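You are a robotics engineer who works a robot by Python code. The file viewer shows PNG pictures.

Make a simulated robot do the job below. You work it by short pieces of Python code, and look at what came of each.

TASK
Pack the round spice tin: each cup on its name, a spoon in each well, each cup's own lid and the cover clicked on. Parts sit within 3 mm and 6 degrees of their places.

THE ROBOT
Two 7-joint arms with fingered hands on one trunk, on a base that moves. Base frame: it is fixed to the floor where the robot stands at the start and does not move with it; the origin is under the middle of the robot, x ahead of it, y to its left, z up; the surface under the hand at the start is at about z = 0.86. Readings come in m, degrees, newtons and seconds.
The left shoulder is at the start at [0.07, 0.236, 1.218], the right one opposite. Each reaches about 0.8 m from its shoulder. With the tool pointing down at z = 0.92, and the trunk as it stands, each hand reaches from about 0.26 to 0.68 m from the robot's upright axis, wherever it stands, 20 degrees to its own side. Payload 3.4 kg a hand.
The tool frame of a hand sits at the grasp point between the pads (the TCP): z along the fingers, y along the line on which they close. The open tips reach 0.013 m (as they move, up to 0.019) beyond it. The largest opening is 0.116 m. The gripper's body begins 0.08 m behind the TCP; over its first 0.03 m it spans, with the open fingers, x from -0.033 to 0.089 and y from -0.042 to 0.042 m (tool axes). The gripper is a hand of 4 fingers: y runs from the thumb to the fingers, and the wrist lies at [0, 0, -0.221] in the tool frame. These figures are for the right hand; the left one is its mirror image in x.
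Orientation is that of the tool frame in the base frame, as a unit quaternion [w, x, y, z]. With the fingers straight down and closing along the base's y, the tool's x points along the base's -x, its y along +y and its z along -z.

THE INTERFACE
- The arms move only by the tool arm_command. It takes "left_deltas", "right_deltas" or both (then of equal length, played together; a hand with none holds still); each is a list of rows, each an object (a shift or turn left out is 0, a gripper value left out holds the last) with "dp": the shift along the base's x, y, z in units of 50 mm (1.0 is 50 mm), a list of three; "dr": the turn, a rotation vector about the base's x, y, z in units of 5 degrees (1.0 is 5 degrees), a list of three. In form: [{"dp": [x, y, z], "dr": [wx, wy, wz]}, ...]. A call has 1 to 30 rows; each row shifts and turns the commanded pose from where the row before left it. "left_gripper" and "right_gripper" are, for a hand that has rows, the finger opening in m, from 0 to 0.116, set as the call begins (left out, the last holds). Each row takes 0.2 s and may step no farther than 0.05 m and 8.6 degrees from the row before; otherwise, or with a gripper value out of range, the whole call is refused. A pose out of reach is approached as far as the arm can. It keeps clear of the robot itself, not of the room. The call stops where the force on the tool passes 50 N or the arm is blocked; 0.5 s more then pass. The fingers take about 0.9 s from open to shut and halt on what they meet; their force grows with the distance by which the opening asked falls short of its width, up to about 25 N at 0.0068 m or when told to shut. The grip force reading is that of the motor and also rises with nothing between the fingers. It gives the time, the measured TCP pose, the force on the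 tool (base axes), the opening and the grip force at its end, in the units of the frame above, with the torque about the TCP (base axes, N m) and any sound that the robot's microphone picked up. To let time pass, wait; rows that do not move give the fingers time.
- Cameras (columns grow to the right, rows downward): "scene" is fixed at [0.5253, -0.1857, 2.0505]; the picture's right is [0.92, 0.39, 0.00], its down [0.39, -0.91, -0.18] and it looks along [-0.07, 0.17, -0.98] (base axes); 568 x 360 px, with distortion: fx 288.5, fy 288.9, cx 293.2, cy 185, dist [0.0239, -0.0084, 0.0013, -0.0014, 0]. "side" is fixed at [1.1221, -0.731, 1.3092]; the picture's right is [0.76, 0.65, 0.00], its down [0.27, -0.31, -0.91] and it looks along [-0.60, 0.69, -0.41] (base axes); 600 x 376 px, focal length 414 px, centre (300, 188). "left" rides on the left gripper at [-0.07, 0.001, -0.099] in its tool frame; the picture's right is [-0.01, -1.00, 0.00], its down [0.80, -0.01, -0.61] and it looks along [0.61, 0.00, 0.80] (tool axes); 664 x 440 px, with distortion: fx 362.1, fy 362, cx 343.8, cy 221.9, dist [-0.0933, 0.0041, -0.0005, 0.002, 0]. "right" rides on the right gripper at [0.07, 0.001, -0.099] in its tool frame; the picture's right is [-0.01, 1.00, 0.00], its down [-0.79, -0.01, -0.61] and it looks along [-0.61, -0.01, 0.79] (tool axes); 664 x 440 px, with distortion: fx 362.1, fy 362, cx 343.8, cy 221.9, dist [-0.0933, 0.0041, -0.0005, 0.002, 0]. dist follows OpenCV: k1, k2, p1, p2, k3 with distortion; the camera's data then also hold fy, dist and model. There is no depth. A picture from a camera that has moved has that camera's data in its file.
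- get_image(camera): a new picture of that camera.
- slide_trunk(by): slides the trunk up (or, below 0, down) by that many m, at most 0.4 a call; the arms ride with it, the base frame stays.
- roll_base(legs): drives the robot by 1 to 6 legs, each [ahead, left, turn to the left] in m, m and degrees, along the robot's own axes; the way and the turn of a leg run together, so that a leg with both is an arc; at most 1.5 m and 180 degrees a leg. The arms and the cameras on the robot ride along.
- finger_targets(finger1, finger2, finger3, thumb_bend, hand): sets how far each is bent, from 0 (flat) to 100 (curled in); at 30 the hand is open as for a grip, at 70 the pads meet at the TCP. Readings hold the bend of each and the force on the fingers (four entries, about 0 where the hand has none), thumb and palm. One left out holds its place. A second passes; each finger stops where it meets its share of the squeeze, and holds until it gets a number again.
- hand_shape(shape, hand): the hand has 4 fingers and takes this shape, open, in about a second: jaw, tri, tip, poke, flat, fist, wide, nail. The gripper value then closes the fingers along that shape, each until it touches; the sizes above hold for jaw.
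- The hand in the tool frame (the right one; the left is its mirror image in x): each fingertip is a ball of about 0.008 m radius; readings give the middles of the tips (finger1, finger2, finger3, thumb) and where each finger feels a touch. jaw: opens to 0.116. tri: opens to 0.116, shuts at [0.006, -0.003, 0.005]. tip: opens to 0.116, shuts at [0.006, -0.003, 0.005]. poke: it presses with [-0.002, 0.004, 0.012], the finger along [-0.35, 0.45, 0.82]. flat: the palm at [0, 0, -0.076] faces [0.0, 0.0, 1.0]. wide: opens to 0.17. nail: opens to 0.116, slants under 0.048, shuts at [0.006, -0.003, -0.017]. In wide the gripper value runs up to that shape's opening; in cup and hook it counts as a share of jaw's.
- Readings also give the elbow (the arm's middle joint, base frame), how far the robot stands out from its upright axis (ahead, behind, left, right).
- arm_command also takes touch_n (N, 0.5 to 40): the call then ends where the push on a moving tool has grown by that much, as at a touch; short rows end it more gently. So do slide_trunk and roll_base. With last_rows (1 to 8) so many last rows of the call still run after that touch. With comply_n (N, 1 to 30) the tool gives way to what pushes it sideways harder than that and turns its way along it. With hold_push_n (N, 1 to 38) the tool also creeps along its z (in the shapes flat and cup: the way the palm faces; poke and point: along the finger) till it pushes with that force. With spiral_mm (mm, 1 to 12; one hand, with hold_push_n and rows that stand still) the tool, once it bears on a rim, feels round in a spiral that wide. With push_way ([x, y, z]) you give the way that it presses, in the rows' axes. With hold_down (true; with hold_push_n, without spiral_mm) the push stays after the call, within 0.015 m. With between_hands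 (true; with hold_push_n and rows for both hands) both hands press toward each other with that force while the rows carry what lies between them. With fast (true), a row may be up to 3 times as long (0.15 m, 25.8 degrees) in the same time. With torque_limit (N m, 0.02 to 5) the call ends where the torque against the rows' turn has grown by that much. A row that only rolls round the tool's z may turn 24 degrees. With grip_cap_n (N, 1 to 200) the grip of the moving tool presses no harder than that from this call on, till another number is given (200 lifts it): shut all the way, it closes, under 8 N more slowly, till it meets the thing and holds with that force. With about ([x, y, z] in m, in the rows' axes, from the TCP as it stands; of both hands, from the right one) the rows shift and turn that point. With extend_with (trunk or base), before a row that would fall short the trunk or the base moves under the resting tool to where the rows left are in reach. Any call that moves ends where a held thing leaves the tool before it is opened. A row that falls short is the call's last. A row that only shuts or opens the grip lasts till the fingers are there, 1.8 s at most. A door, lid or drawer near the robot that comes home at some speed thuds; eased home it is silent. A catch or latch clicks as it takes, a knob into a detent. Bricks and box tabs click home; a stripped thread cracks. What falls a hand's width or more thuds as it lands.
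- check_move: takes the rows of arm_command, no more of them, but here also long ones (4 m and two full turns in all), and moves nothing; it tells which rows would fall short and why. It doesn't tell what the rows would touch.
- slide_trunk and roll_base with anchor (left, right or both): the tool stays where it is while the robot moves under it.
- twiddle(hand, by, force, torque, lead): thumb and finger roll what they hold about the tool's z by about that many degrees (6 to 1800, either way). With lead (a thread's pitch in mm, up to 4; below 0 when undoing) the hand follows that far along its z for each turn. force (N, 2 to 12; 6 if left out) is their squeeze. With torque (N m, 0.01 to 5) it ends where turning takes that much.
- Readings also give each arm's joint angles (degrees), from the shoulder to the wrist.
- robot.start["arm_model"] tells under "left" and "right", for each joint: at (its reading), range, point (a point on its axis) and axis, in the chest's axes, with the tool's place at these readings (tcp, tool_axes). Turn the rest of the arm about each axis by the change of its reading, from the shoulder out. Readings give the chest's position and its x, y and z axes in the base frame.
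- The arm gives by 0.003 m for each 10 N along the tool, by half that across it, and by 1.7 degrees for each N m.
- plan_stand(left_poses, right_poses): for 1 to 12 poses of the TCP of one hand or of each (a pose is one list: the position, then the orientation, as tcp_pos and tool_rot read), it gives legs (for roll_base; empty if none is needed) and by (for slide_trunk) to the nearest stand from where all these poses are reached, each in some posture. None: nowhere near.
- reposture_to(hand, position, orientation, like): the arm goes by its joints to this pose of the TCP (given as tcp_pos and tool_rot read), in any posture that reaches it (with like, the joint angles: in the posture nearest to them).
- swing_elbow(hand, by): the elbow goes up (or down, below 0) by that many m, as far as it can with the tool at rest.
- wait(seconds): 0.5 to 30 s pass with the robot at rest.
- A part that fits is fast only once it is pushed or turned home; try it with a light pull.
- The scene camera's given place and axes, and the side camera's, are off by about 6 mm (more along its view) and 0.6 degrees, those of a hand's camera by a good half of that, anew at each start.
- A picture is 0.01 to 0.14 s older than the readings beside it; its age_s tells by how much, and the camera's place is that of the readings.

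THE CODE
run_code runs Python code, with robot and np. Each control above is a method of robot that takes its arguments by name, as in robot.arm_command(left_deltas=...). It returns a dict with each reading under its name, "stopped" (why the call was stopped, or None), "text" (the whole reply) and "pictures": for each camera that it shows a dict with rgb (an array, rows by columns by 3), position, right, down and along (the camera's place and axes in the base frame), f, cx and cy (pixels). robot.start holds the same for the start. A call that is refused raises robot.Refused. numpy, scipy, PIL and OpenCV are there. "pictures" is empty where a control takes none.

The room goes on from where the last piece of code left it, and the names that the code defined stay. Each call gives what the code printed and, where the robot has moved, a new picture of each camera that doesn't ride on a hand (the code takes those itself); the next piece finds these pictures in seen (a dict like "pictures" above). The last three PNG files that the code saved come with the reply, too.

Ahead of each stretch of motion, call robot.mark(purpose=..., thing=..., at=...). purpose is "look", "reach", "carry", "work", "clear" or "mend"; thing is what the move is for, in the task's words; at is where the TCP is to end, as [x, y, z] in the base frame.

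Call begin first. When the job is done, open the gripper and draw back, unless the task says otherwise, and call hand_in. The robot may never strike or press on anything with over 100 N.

Request:
begin()

```text
The code runs in /workdir/runs/start0.
time_s: 0.0
left_tcp_pos: [0.3694, 0.4314, 1.1255]
left_tool_rot: [-0.001, 0.0, 1.0, -0.001]
left_wrist_force: [-0.2, -0.6, -1.2]
left_moment: [0.0, 0.0, 0.02]
left_opening: 0.1162
left_finger_force: 0.0
left_shape: jaw
left_bend: [30.0, 30.0, 30.0, 30.0]
left_finger forces: [0.0, 0.0, 0.1, 0.1, 0.1, 0.1]
left_fingertips: [[-0.0192, 0.0659, 0.0051], [0.019, 0.0658, 0.0051], [0.0193, -0.0664, 0.0046], [-0.019, -0.0656, 0.0048]]
left_joint angles: [14.1, 91.2, 8.9, 110.4, 99.5, -111.0, 112.1]
left_elbow: [0.0952, 0.5091, 1.2351]
right_tcp_pos: [0.3477, 0.0196, 1.1812]
right_tool_rot: [0.0, 0.0, 1.0, -0.002]
right_wrist_force: [-0.4, 0.1, -0.1]
right_moment: [0.01, 0.05, 0.01]
right_opening: 0.1162
right_finger_force: 0.0
right_shape: jaw
right_bend: [30.0, 30.0, 30.0, 30.0]
right_finger forces: [0.1, 0.0, 0.0, 0.0, 0.0, 0.1]
right_fingertips: [[0.0192, 0.0664, 0.0046], [-0.0186, 0.0664, 0.0051], [-0.0189, -0.0665, 0.0047], [0.019, -0.0659, 0.0051]]
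right_joint angles: [99.9, 10.5, -66.2, 99.5, 104.9, -113.1, 4.2]
right_elbow: [0.3376, -0.2606, 1.2761]
trunk travel left (down, up): [-0.725, 0.215]
robot x, y, heading: [-0.0002, -0.0002, -0.1]
stands out: [0.465, 0.263, 0.571, 0.318]
chest position: [0.0026, 0.0003, 1.2186]
chest axes: [[1.0, 0.0, -0.0022], [0.0, 1.0, -0.0016], [0.0022, 0.0016, 1.0]]
at 0 s; pictures: scene, side
```

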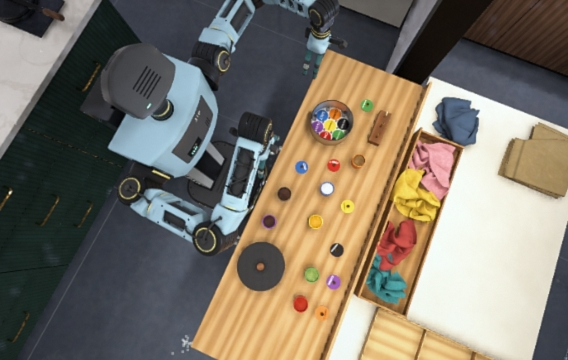

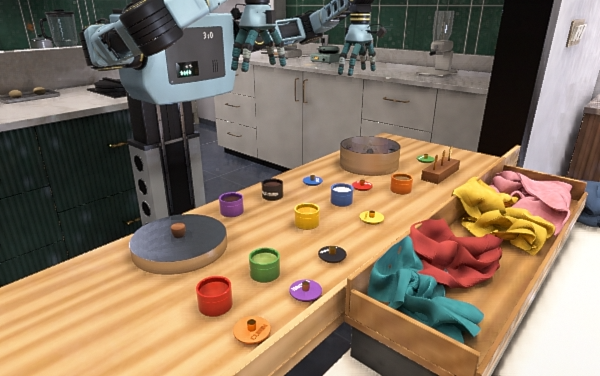

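```python
import cv2, numpy as np
from PIL import Image
print(robot.start.keys())
P=robot.start['pictures']
for k,v in P.items():
    print(k,{a:(b if a!='rgb' else b.shape) for a,b in v.items()})
def save(img,name,s=1,crop=None):
    a=img
    if crop is not None:
        x0,y0,x1,y1=crop; a=a[y0:y1,x0:x1]
    if s!=1: a=cv2.resize(a,None,fx=s,fy=s,interpolation=cv2.INTER_CUBIC)
    Image.fromarray(a).save(name)
save(P['scene']['rgb'],'a.png',5,(220,70,420,340))
L=robot.get_image(camera='left'); R=robot.get_image(camera='right')
print(L.keys())
save(L['pictures']['left']['rgb'],'b.png',2)
save(R['pictures']['right']['rgb'],'c.png',2)
for k,v in {**L['pictures'],**R['pictures']}.items():
    print(k,{a:(b if a!='rgb' else b.shape) for a,b in v.items()})
print(robot.start['arm_model'])
```

```text
dict_keys(['stopped', 'text', 'time_s', 'left_tcp_pos', 'left_tool_rot', 'left_wrist_force', 'left_moment', 'left_opening', 'left_finger_force', 'left_shape', 'left_bend', 'left_finger forces', 'left_fingertips', 'left_joint angles', 'left_elbow', 'right_tcp_pos', 'right_tool_rot', 'right_wrist_force', 'right_moment', 'right_opening', 'right_finger_force', 'right_shape', 'right_bend', 'right_finger forces', 'right_fingertips', 'right_joint angles', 'right_elbow', 'trunk travel left (down, up)', 'robot x, y, heading', 'stands out', 'chest position', 'chest axes', 'pictures', 'arm_model'])
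scene {'position': array([ 0.5253, -0.1857,  2.0505]), 'right': array([0.92  , 0.3919, 0.    ]), 'down': array([ 0.3856, -0.9051, -0.1794]), 'along': array([-0.0703,  0.165 , -0.9838]), 'f': 288.5, 'cx': 293.2, 'cy': 185.0, 'fy': 288.9, 'dist': array([ 0.0239, -0.0084,  0.0013, -0.0014,  0.    ]), 'model': 'radial', 'age_s': 0.083, 'rgb': (360, 568, 3)}
right {'position': array([0.278 , 0.0182, 1.281 ]), 'right': array([ 0.0089,  1.    , -0.0023]), 'down': array([ 0.7949, -0.0058,  0.6067]), 'along': array([ 0.6067, -0.0072, -0.7949]), 'f': 362.1, 'cx': 343.8, 'cy': 221.9, 'fy': 362.0, 'dist': array([-0.0933,  0.0041, -0.0005,  0.002 ,  0.    ]), 'model': 'radial', 'age_s': 0.051, 'rgb': (440, 664, 3)}
left {'position': array([0.4403, 0.4337, 1.2249]), 'right': array([ 0.0077, -1.    ,  0.0016]), 'down': array([-0.7938, -0.0052,  0.6081]), 'along': array([-0.6081, -0.0059, -0.7938]), 'f': 362.1, 'cx': 343.8, 'cy': 221.9, 'fy': 362.0, 'dist': array([-0.0933,  0.0041, -0.0005,  0.002 ,  0.    ]), 'model': 'radial', 'age_s': 0.034, 'rgb': (440, 664, 3)}
side {'position': array([ 1.1221, -0.731 ,  1.3092]), 'right': array([0.7574, 0.653 , 0.    ]), 'down': array([ 0.265 , -0.3073, -0.914 ]), 'along': array([-0.5968,  0.6922, -0.4058]), 'f': 413.9, 'cx': 300.0, 'cy': 188.0, 'age_s': 0.064, 'rgb': (376, 600, 3)}
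dict_keys(['stopped', 'text', 'taken', 'pictures'])
left {'position': array([0.4403, 0.4337, 1.2249]), 'right': array([ 0.0077, -1.    ,  0.0016]), 'down': array([-0.7938, -0.0052,  0.6081]), 'along': array([-0.6081, -0.0059, -0.7938]), 'f': 362.1, 'cx': 343.8, 'cy': 221.9, 'fy': 362.0, 'dist': array([-0.0933,  0.0041, -0.0005,  0.002 ,  0.    ]), 'model': 'radial', 'age_s': 0.034, 'rgb': (440, 664, 3)}
right {'position': array([0.278 , 0.0182, 1.281 ]), 'right': array([ 0.0089,  1.    , -0.0023]), 'down': array([ 0.7949, -0.0058,  0.6067]), 'along': array([ 0.6067, -0.0072, -0.7949]), 'f': 362.1, 'cx': 343.8, 'cy': 221.9, 'fy': 362.0, 'dist': array([-0.0933,  0.0041, -0.0005,  0.002 ,  0.    ]), 'model': 'radial', 'age_s': 0.051, 'rgb': (440, 664, 3)}
{'left': {'at': [14.06, 91.17, 8.94, 110.36, 99.46, -111.02, 112.07], 'range': [[-66.0, 170.0], [-23.0, 147.0], [-147.0, 147.0], [2.0, 144.0], [-164.0, 164.0], [-115.0, 115.0], [-172.0, 172.0]], 'point': [[0.0673, 0.1672, 0.0005], [0.0673, 0.2341, 0.0006], [0.0669, 0.3162, 0.0024], [0.0923, 0.5075, 0.0177], [0.1853, 0.5002, 0.0573], [0.3635, 0.4277, 0.1317], [0.3637, 0.4278, 0.0767]], 'axis': [[0.0, -1.0, -0.0016], [0.9695, -0.0004, 0.2451], [0.005, -0.9998, -0.0213], [0.3928, 0.0216, -0.9194], [-0.8639, 0.3514, -0.3609], [-0.3755, -0.9268, -0.0034], [-0.0035, -0.0023, 1.0]], 'slides': [False, False, False, False, False, False, False], 'tcp': [0.3643, 0.4282, -0.0897], 'tool_axes': [[-1.0, -0.0002, -0.0035], [-0.0002, 1.0, 0.0023], [0.0035, 0.0023, -1.0]]}, 'right': {'at': [99.91, 10.47, -66.2, 99.52, 104.89, -113.07, 4.16], 'range': [[-66.0, 170.0], [-23.0, 147.0], [-147.0, 147.0], [2.0, 144.0], [-164.0, 164.0], [-115.0, 115.0], [-172.0, 172.0]], 'point': [[0.0673, -0.1711, 0.0], [0.0673, -0.238, -0.0001], [0.1468, -0.253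, 0.0139], [0.3348, -0.262, 0.0589], [0.356, -0.1739, 0.104], [0.342, 0.0153, 0.1853], [0.3422, 0.0154, 0.1303]], 'axis': [[0.0, -1.0, -0.0016], [0.1743, 0.0016, -0.9847], [0.9683, -0.182, 0.1711], [-0.2317, -0.3983, 0.8875], [-0.068, 0.9167, 0.3937], [0.9974, 0.0725, 0.0035], [0.0033, 0.0021, -1.0]], 'slides': [False, False, False, False, False, False, False], 'tcp': [0.3427, 0.0158, -0.0361], 'tool_axes': [[-1.0, 0.0001, -0.0033], [0.0001, 1.0, 0.0021], [0.0033, 0.0021, -1.0]]}}
at 0 s; pictures: a.png, b.png, c.png
```

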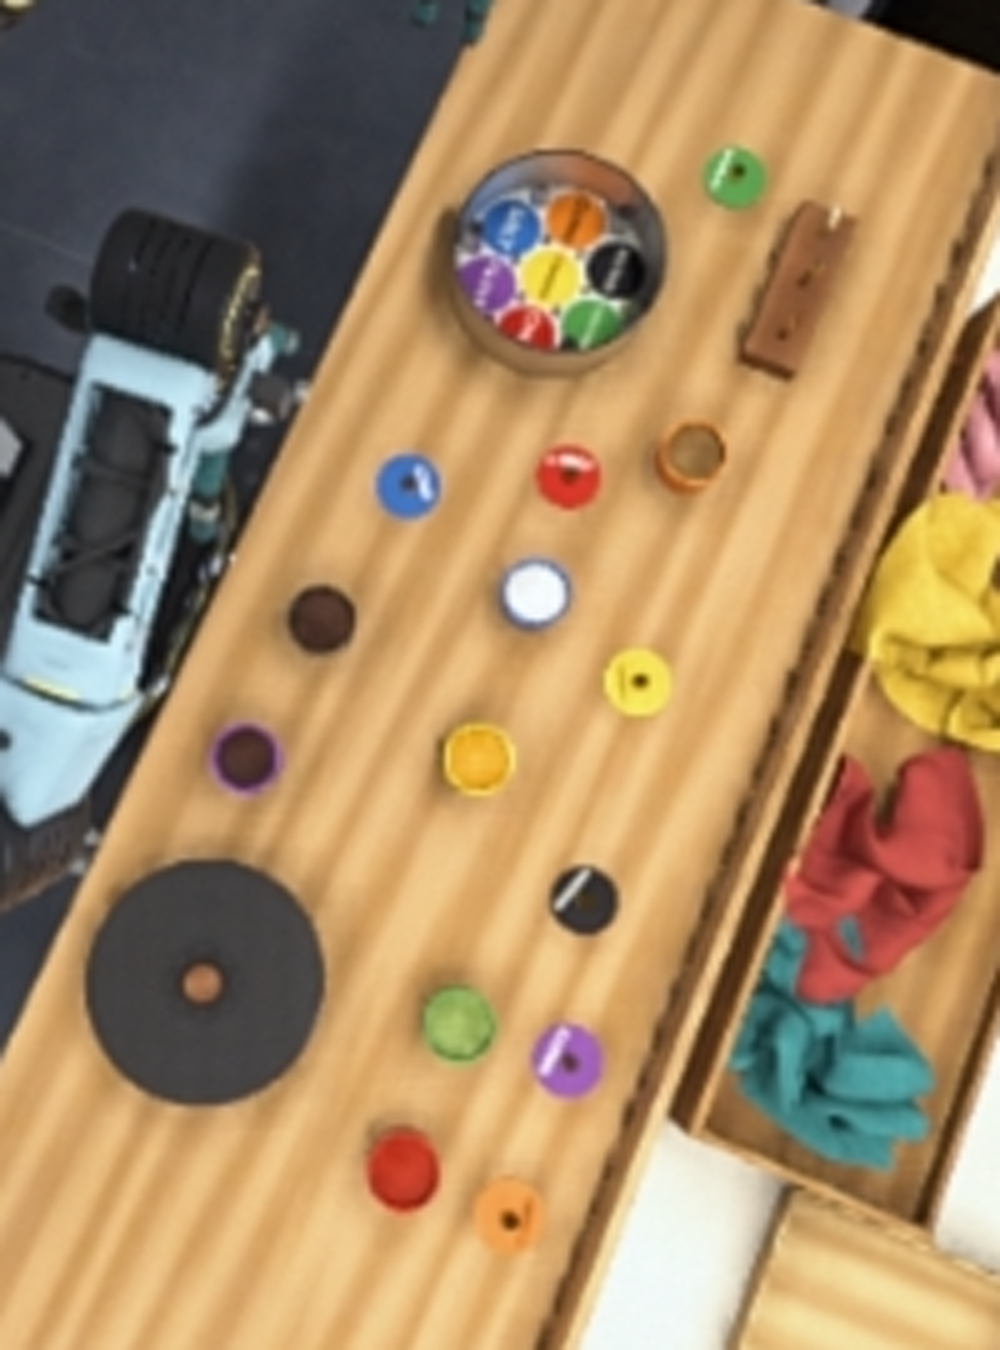

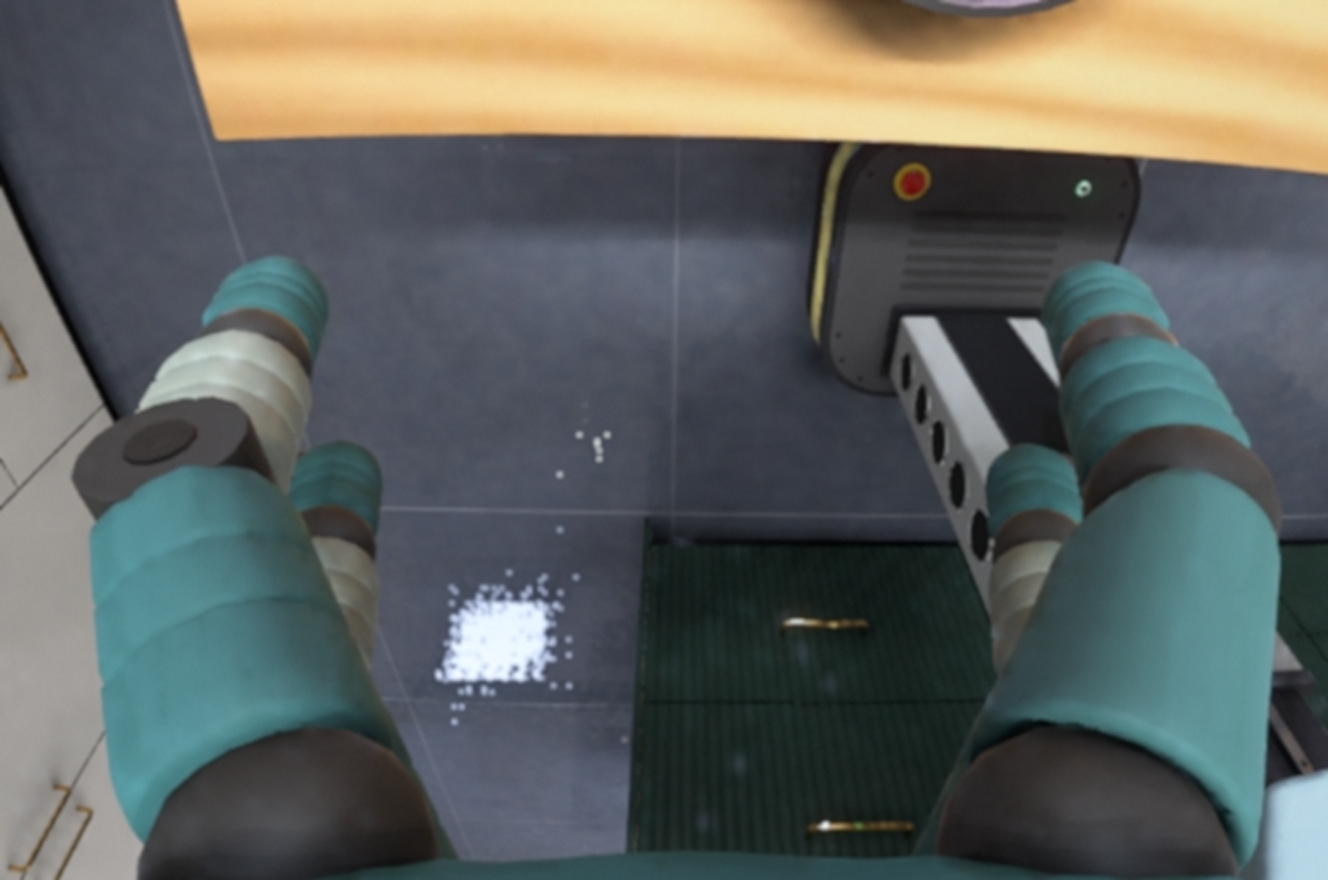

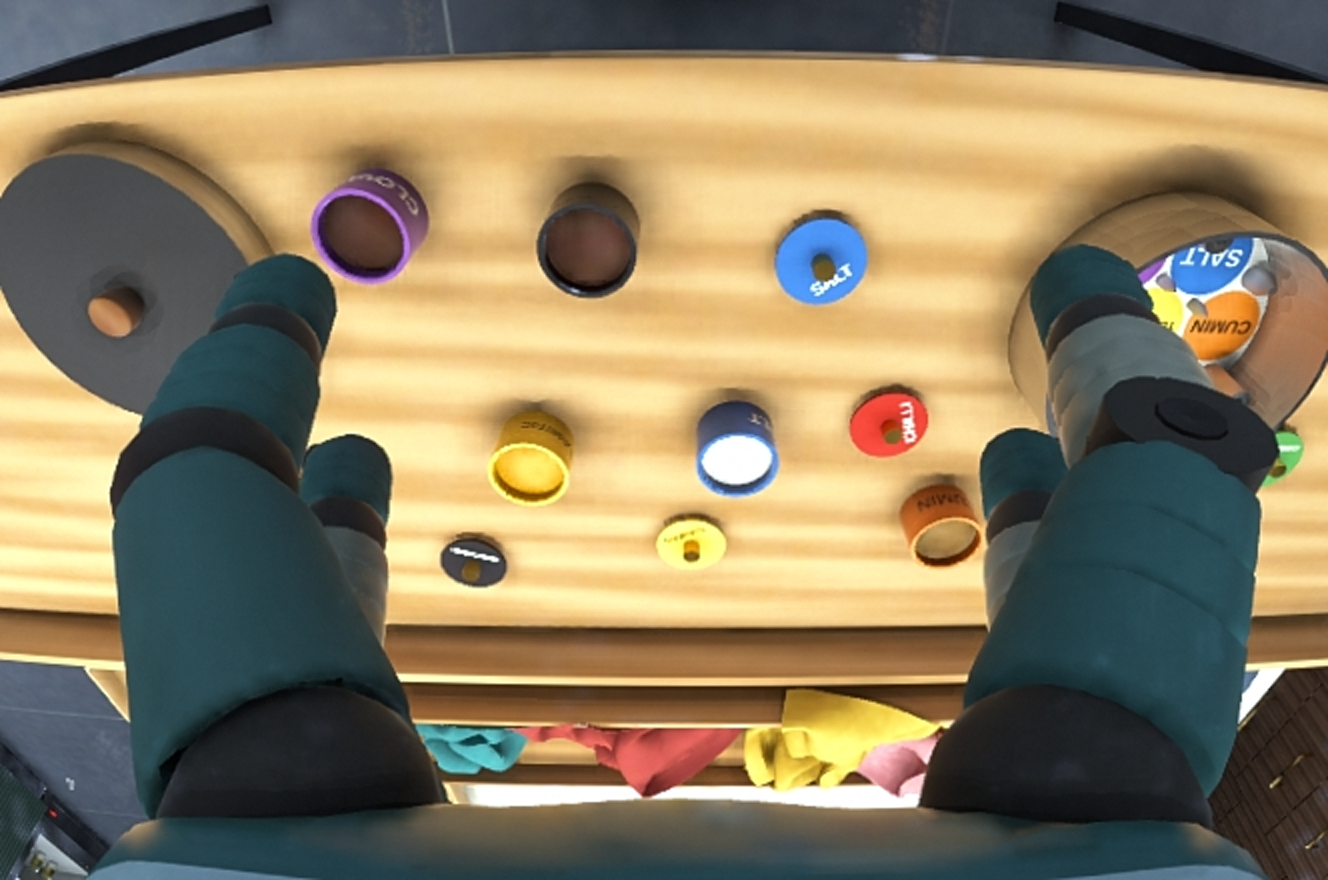

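```python
save(P['side']['rgb'],'a.png',7,(290,115,480,240))
save(P['side']['rgb'],'b.png',5,(120,165,400,355))
save(P['scene']['rgb'],'c.png',12,(300,90,400,175))
```

```text
at 0 s; pictures: a.png, b.png, c.png
```

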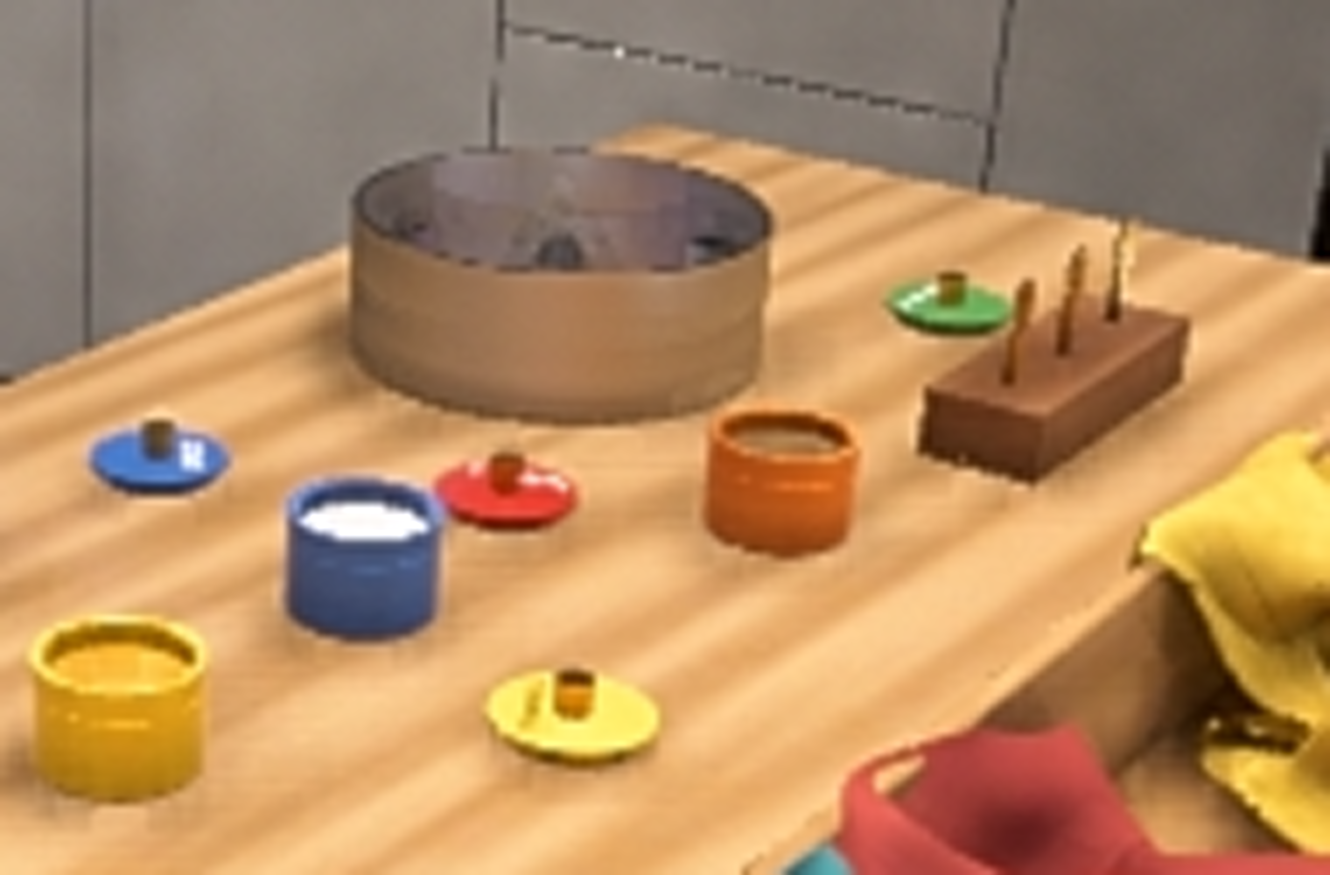

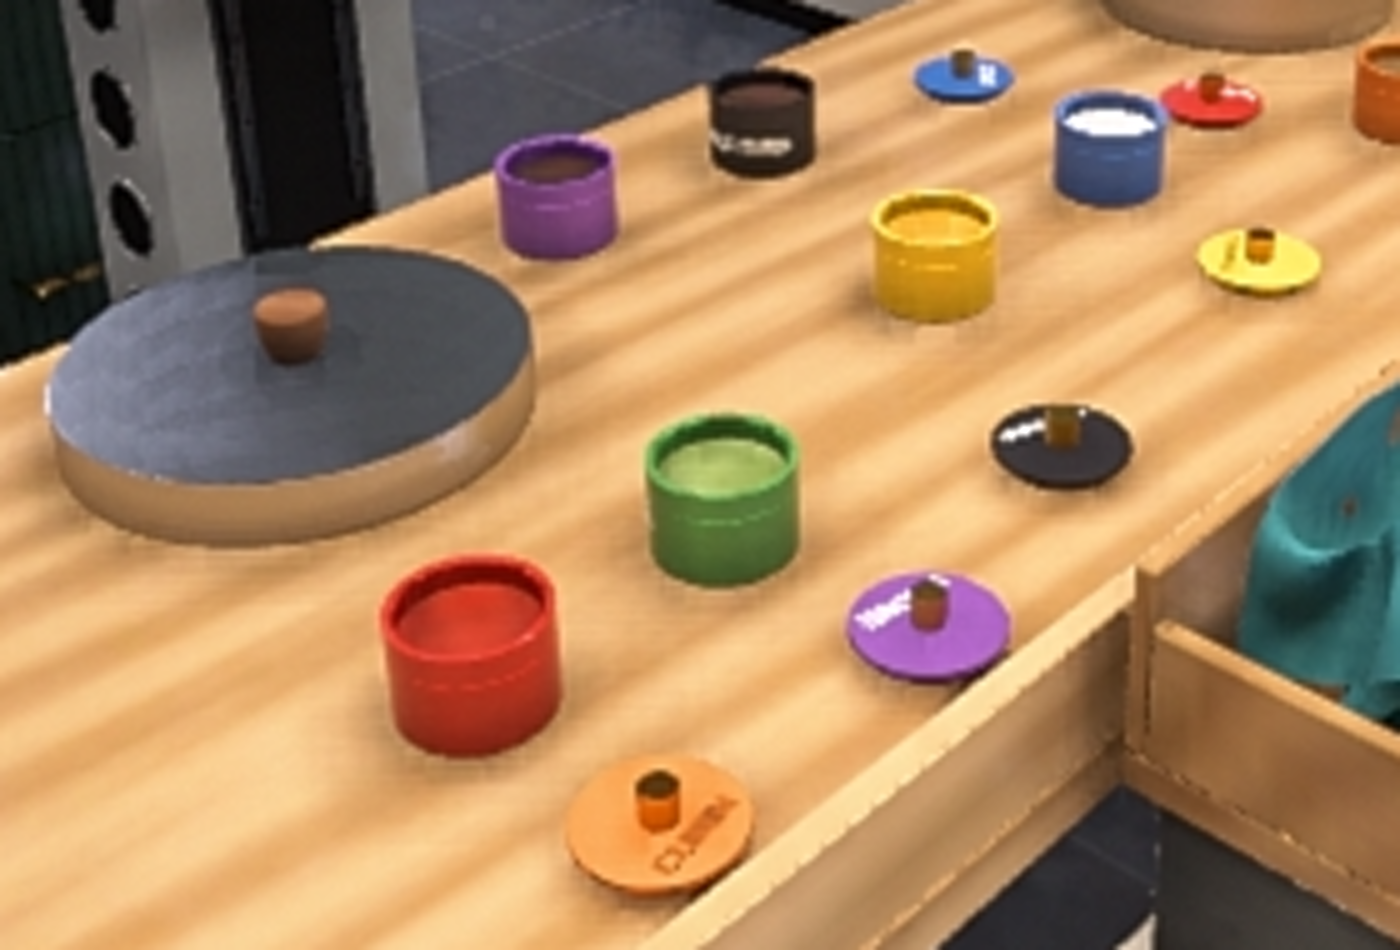

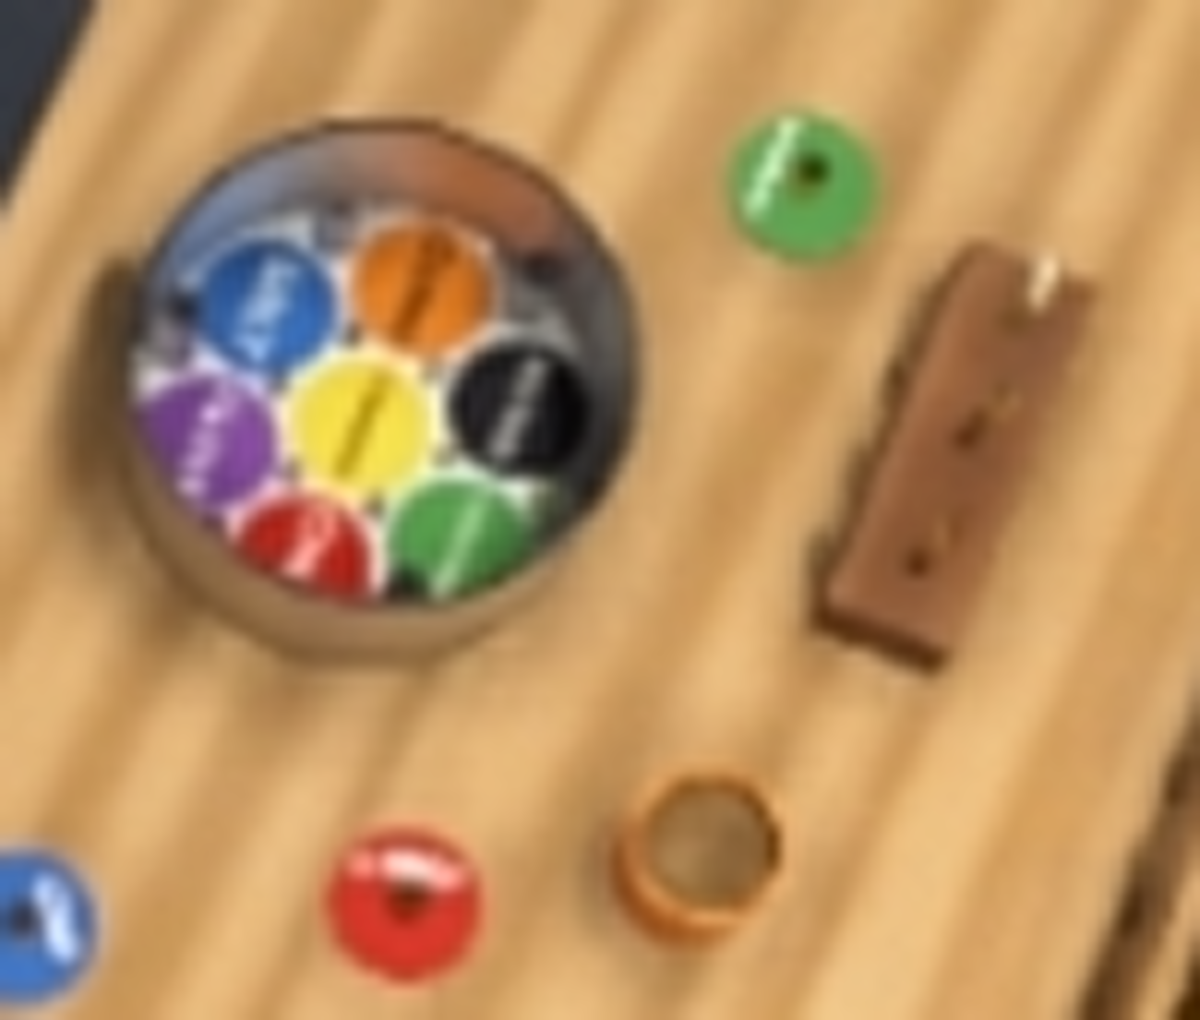

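```python
from scipy.spatial.transform import Rotation as Rot
from scipy.optimize import least_squares
def KD(c):
    K=np.array([[c['f'],0,c['cx']],[0,c.get('fy',c['f']),c['cy']],[0,0,1.]])
    D=np.array(c.get('dist',np.zeros(5)),float)
    return K,D
def RC(c):
    M=np.stack([c['right'],c['down'],c['along']],1).astype(float)
    U,_,Vt=np.linalg.svd(M); return U@Vt
def ray(c,uv):
    K,D=KD(c); uv=np.array(uv,float).reshape(-1,1,2)
    n=cv2.undistortPointsIter(uv,K,D,None,None,(cv2.TERM_CRITERIA_COUNT|cv2.TERM_CRITERIA_EPS,50,1e-9)).reshape(-1,2)
    d=np.c_[n,np.ones(len(n))]@RC(c).T
    return d/np.linalg.norm(d,axis=1,keepdims=True)
def onz(c,uv,z):
    d=ray(c,uv); p=np.array(c['position']); t=(z-p[2])/d[:,2]
    r=p+d*t[:,None]
    return r[0] if len(r)==1 else r
def proj(c,X):
    K,D=KD(c); X=np.array(X,float).reshape(-1,3)
    Xc=(X-c['position'])@RC(c)
    uv,_=cv2.projectPoints(Xc,np.zeros(3),np.zeros(3),K,D)
    uv=uv.reshape(-1,2); return uv[0] if len(uv)==1 else uv
def tri(obs):
    A=np.zeros((3,3));b=np.zeros(3)
    for c,uv in obs:
        d=ray(c,uv)[0]; M=np.eye(3)-np.outer(d,d); A+=M; b+=M@c['position']
    X=np.linalg.solve(A,b)
    return X,[np.round(proj(c,X)-uv,1) for c,uv in obs]
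def zc(u,v,s,x0=0,y0=0): return ((u+.5)/s-.5+x0,(v+.5)/s-.5+y0)
np.set_printoptions(precision=4,suppress=True,linewidth=150)
sc=P['scene'];sd=P['side'];r0=R['pictures']['right']
S5=lambda u,v:zc(u,v,5,220,70)
A7=lambda u,v:zc(u,v,7,290,115)
B5=lambda u,v:zc(u,v,5,120,165)
R2=lambda u,v:zc(u,v,2)
items={
'cup_purple':[(sc,S5(246,758)),(sd,B5(555,160)),(r0,R2(360,236))],
'cup_black':[(sc,S5(322,619)),(sd,B5(762,90)),(r0,R2(587,249))],
'cup_yellow':[(sc,S5(479,759)),(sd,B5(934,217)),(r0,R2(529,471))],
'cup_blue':[(sc,S5(536,594)),(sd,B5(1110,114)),(r0,R2(737,463))],
'cup_orange':[(sc,S5(694,453)),(sd,A7(783,430)),(r0,R2(946,542))],
'cup_green':[(sc,S5(459,1023)),(sd,B5(721,455))],
'cup_red':[(sc,S5(404,1170)),(sd,B5(468,607))],
'lid_blue':[(sc,S5(408,486)),(sd,A7(159,459)),(r0,R2(821,261))],
'lid_red':[(sc,S5(568,476)),(sd,A7(506,491)),(r0,R2(889,424))],
'lid_yellow':[(sc,S5(638,682)),(sd,A7(573,713)),(r0,R2(690,543))],
'lid_black':[(sc,S5(584,900)),(sd,B5(1062,444)),(r0,R2(473,562))],
'lid_green':[(sc,S5(735,178)),(sd,A7(952,304))],
'lid_purple':[(sc,S5(568,1060)),(sd,B5(930,624))],
'lid_orange':[(sc,S5(509,1215)),(sd,B5(660,822))],
'coverknob':[(sc,S5(202,983)),(sd,B5(291,303)),(r0,R2(112,314))],
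'tinrim':[(sc,S5(559,252)),(sd,A7(562,208))],
}
for k,o in items.items():
    print(k,*tri(o))
    if len(o)==3: print('    ',tri(o[:2])[0],tri(o[1:])[0])
```

```text
cup_purple [ 0.4172 -0.1661  0.8963] [array([1.3, 1.1]), array([-0.3, -1.4]), array([ 0.9, -5. ])]
     [ 0.4113 -0.1629  0.8896] [ 0.423  -0.1695  0.8955]
cup_black [ 0.4289 -0.0393  0.8943] [array([1.5, 0.9]), array([-0.6, -1.2]), array([ 1., -5.])]
     [ 0.4232 -0.0354  0.8878] [ 0.4346 -0.0417  0.8933]
cup_yellow [ 0.5883 -0.0936  0.8951] [array([1.5, 0.9]), array([-1.1, -1.7]), array([ 1.1, -3.8])]
     [ 0.5842 -0.0897  0.8878] [ 0.5949 -0.0966  0.8946]
cup_blue [0.5817 0.0487 0.8956] [array([1.8, 0.7]), array([-1.5, -1.3]), array([ 0.7, -3.9])]
     [0.5777 0.0531 0.8887] [0.5882 0.0474 0.8948]
cup_orange [0.6589 0.2089 0.8965] [array([2.1, 0.9]), array([-2., -1.]), array([ 1.4, -3.2])]
     [0.6556 0.2151 0.8896] [0.6656 0.2081 0.896 ]
cup_green [ 0.6459 -0.2841  0.8838] [array([ 0.4, -0.2]), array([-1. ,  0.1])]
cup_red [ 0.6472 -0.4006  0.8829] [array([ 0.1, -0. ]), array([-0.2,  0. ])]
lid_blue [0.4496 0.0978 0.8631] [array([1.8, 1. ]), array([-0.9, -1.2]), array([ 1.2, -5.2])]
     [0.4434 0.1032 0.8557] [0.4557 0.0961 0.8624]
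lid_red [0.5717 0.1587 0.8641] [array([2., 1.]), array([-1.5, -1.3]), array([ 1.5, -4.2])]
     [0.5667 0.1653 0.8558] [0.5786 0.1571 0.8634]
lid_yellow [0.6888 0.0179 0.8642] [array([1.9, 1.3]), array([-1.9, -1.7]), array([ 1.8, -3.5])]
     [0.685  0.0243 0.855 ] [0.6964 0.0147 0.8639]
lid_black [ 0.7115 -0.163   0.8629] [array([1.7, 1.4]), array([-1.8, -2.5]), array([ 1.8, -3.8])]
     [ 0.7076 -0.1579  0.8525] [ 0.7198 -0.168   0.8632]
lid_green [0.6042 0.4758 0.8569] [array([ 1.6, -0.4]), array([-2.2,  0.5])]
lid_purple [ 0.7406 -0.2781  0.8512] [array([ 0.7, -0.3]), array([-1.7,  0.2])]
lid_orange [ 0.7395 -0.4042  0.8493] [array([ 0.3, -0.2]), array([-0.9,  0.1])]
coverknob [ 0.4558 -0.3357  0.9049] [array([1.1, 1.2]), array([ 0.1, -1.8]), array([ 0.6, -4.5])]
     [ 0.4502 -0.3338  0.898 ] [ 0.4618 -0.3398  0.9047]
tinrim [0.4876 0.3238 0.916 ] [array([ 1.4, -0.4]), array([-1.9,  0.3])]
at 0 s; pictures: none, as the robot has not moved
```

```python
l0=L['pictures']['left']
print('legs',onz(r0,[R2(270,12),R2(1058,10)],0))
print('legs up',onz(r0,[R2(30,80),R2(1290,75)],0.8))
print('edge r',onz(r0,[R2(10,90),R2(660,52),R2(1300,82)],0.857))
print('far edge r',onz(r0,[R2(10,606),R2(660,627),R2(1300,617)],0.857))
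print('edge l',onz(l0,[R2(217,140),R2(660,137),R2(1320,172),R2(180,5)],0.857))
for z in (0.15,0.25): print('base',onz(l0,[R2(830,150),R2(810,300),R2(880,392),R2(1140,180),R2(1100,260)],z))
print('cabinet',onz(l0,[R2(648,540),R2(950,542)],0.0))
print('column',onz(l0,[R2(900,318),R2(1045,318),R2(890,385)],0.25))
print('scene table',onz(sc,[(327,50),(421,86),(191,347),(325,358),(428,82)],0.857))
print('counter behind',onz(sc,[(0,145),(97,0)],0.9))
save(P['side']['rgb'],'a.png',4,(0,0,320,260))
save(P['scene']['rgb'],'b.png',2.5)
print(robot.plan_stand(right_poses=[[0.54,0.37,0.89,0,0,1,0],[0.74,-0.40,0.87,0,0,1,0],[0.74,-0.28,0.87,0,0,1,0],[0.42,-0.166,0.89,0,0,1,0]]))
```

```text
legs [[ 0.3738 -0.662   0.    ]
 [ 0.3908  0.6013  0.    ]]
legs up [[ 0.3366 -0.4238  0.8   ]
 [ 0.3478  0.4046  0.8   ]]
edge r [[ 0.3335 -0.3886  0.857 ]
 [ 0.3391  0.0015  0.857 ]
 [ 0.3428  0.3669  0.857 ]]
far edge r [[ 0.8057 -0.6845  0.857 ]
 [ 0.8129 -0.0135  0.857 ]
 [ 0.8219  0.6181  0.857 ]]
edge l [[0.3517 0.6725 0.857 ]
 [0.3478 0.4463 0.857 ]
 [0.3444 0.0943 0.857 ]
 [0.4154 0.6711 0.857 ]]
base [[ 0.1545  0.225   0.15  ]
 [-0.0854  0.2294  0.15  ]
 [-0.2635  0.0847  0.15  ]
 [ 0.1277 -0.2568  0.15  ]
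 [-0.0042 -0.2354  0.15  ]]
base [[ 0.181   0.2444  0.25  ]
 [-0.0365  0.2484  0.25  ]
 [-0.198   0.1172  0.25  ]
 [ 0.1568 -0.1925  0.25  ]
 [ 0.0371 -0.1731  0.25  ]]
cabinet [[-0.7852  0.5177  0.    ]
 [-0.7911 -0.2091  0.    ]]
column [[-0.0643  0.1087  0.25  ]
 [-0.0597 -0.1171  0.25  ]
 [-0.1844  0.1032  0.25  ]]
scene table [[ 0.3367  0.653   0.857 ]
 [ 0.7894  0.6515  0.857 ]
 [ 0.3287 -0.7074  0.857 ]
 [ 0.8093 -0.5456  0.857 ]
 [ 0.8119  0.682   0.857 ]]
counter behind [[-0.7226 -0.3074  0.9   ]
 [-0.7037  0.4422  0.9   ]]
{'stopped': None, 'text': 'legs: [[0.3, 0.15, 0.0], [0.0, 0.0, 30.0]]\nby: 0.1', 'legs': [[0.3, 0.15, 0.0], [0.0, 0.0, 30.0]], 'by': 0.1, 'pictures': {}}
at 0 s; pictures: scene, side, a.png, b.png
```

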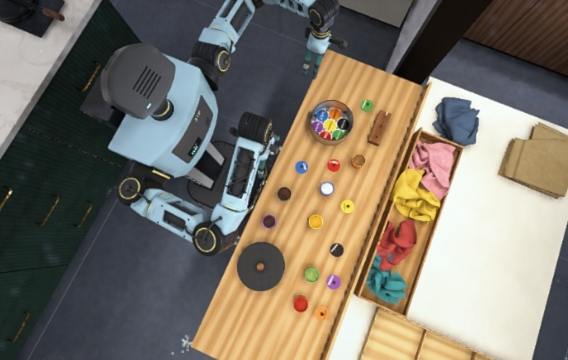

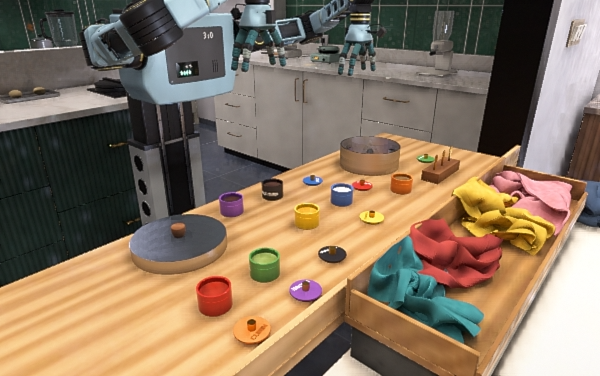

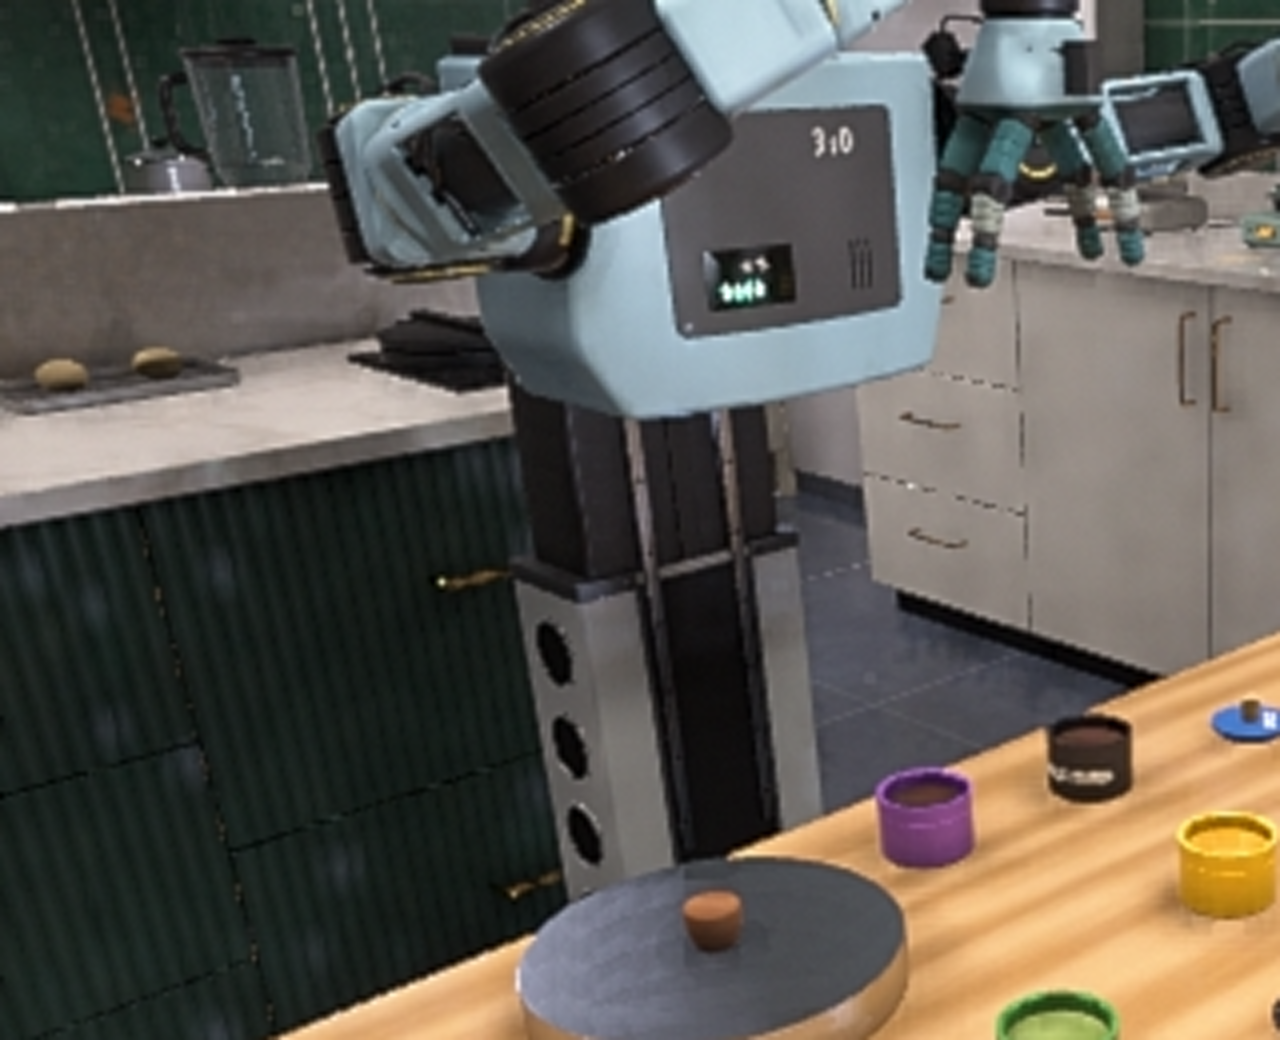

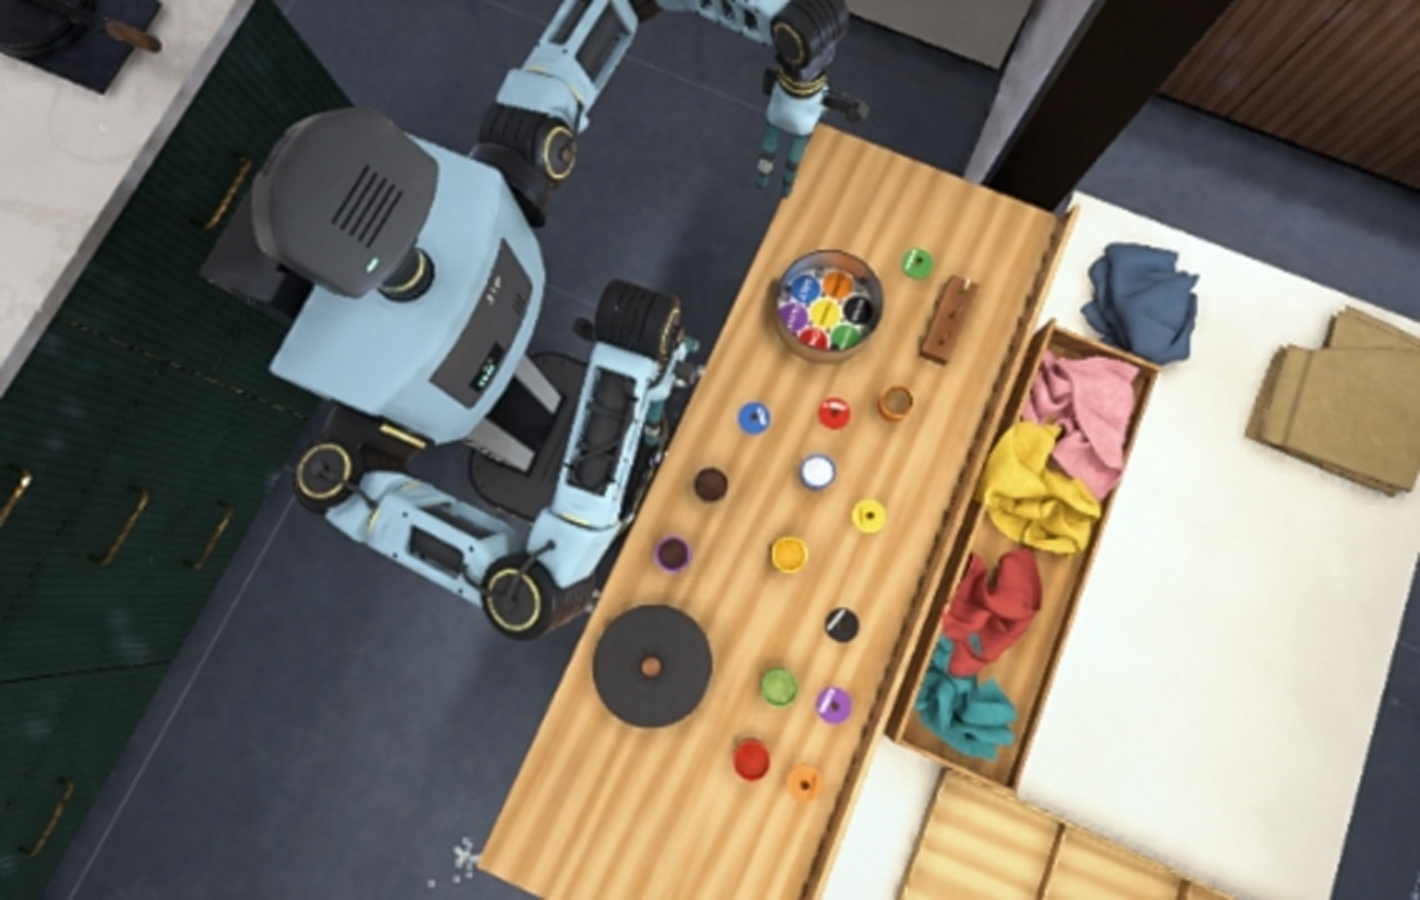

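```python
def circ(cen,r,n=72):
    a=np.linspace(0,2*np.pi,n,endpoint=False)
    return np.c_[cen[0]+r*np.cos(a),cen[1]+r*np.sin(a),np.full(n,cen[2])]
def view(c,name,crop=None,s=4,curves=(),pts=(),gamma=1.0,ret=False):
    img=c['rgb']
    if gamma!=1: img=(255*(img/255.)**gamma).astype(np.uint8)
    H,W=img.shape[:2]
    if crop is None: crop=(0,0,W,H)
    x0,y0,x1,y1=[int(v) for v in crop]; x0=max(x0,0);y0=max(y0,0);x1=min(x1,W);y1=min(y1,H)
    a=cv2.resize(img[y0:y1,x0:x1],None,fx=s,fy=s,interpolation=cv2.INTER_CUBIC).copy()
    cols=[(0,255,0),(255,0,255),(0,255,255),(255,255,255),(255,0,0)]
    for i,cv in enumerate(curves):
        uv=(proj(c,cv).reshape(-1,2)-[x0,y0]+.5)*s-.5
        for p in uv:
            if np.all(np.abs(p)<1e4): cv2.circle(a,(int(round(p[0])),int(round(p[1]))),1,cols[i%5],-1)
    for X in pts:
        p=(proj(c,X)-[x0,y0]+.5)*s-.5
        cv2.drawMarker(a,(int(round(p[0])),int(round(p[1]))),(0,255,0),cv2.MARKER_CROSS,12,1)
    if ret: return a
    Image.fromarray(a).save(name); return (x0,y0,s)
view(r0,'a.png',(145,70,335,160),7)
view(r0,'b.png',(330,95,500,295),6)
view(r0,'c.png',(490,80,664,250),7)
for n,(a,b) in dict(purple=((311,232),(410,240)),black=((537,249),(638,249)),blue=((696,463),(778,463)),yellow=((489,470),(570,472))).items():
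    p=onz(r0,[R2(*a),R2(*b)],0.895); print(n,np.linalg.norm(p[0]-p[1]),p.mean(0))
p=onz(r0,[R2(776,261),R2(867,261)],0.863);print('lid',np.linalg.norm(p[0]-p[1]))
C12=lambda u,v:zc(u,v,12,300,90)
d=dict(blue=(267,305),orange=(424,290),black=(518,410),green=(458,545),red=(303,560),purple=(208,440),yellow=(362,425))
y=onz(sc,C12(*d['yellow']),0.857)
for k,v in d.items():
    p=onz(sc,C12(*v),0.857); print(k,p,np.linalg.norm(p-y),np.degrees(np.arctan2(*(p-y)[1::-1])))
p=onz(sc,[C12(137,350),C12(638,350)],0.916);print('tin',np.linalg.norm(p[0]-p[1]),p.mean(0))
p=onz(sc,[S5(86,983),S5(325,983)],0.877);print('cover',np.linalg.norm(p[0]-p[1]),p.mean(0))
```

```text
purple 0.0572820721507515 [ 0.4234 -0.1692  0.895 ]
black 0.05688232011148648 [ 0.4344 -0.0406  0.895 ]
blue 0.05611599811382962 [0.5889 0.048  0.895 ]
yellow 0.05671321147115125 [ 0.5952 -0.0958  0.895 ]
lid 0.05596214740402374
blue [0.4332 0.3515 0.857 ] 0.0573434316960158 149.15250826351075
orange [0.484  0.3794 0.857 ] 0.05737048853291848 88.45863933621479
black [0.5326 0.3497 0.857 ] 0.05723722740527818 28.822851423597083
green [0.5314 0.2932 0.857 ] 0.05683810580619853 -30.569496423650868
red [0.4819 0.266  0.857 ] 0.056140592001214566 -90.53436508484359
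purple [0.433  0.2948 0.857 ] 0.05644809928843312 -151.0857836415645
yellow [0.4824 0.3221 0.857 ] 0.0 0.0
tin 0.17401916127839395 [0.4825 0.3259 0.916 ]
cover 0.18720759901247594 [ 0.451  -0.3359  0.877 ]
at 0 s; pictures: a.png, b.png, c.png
```

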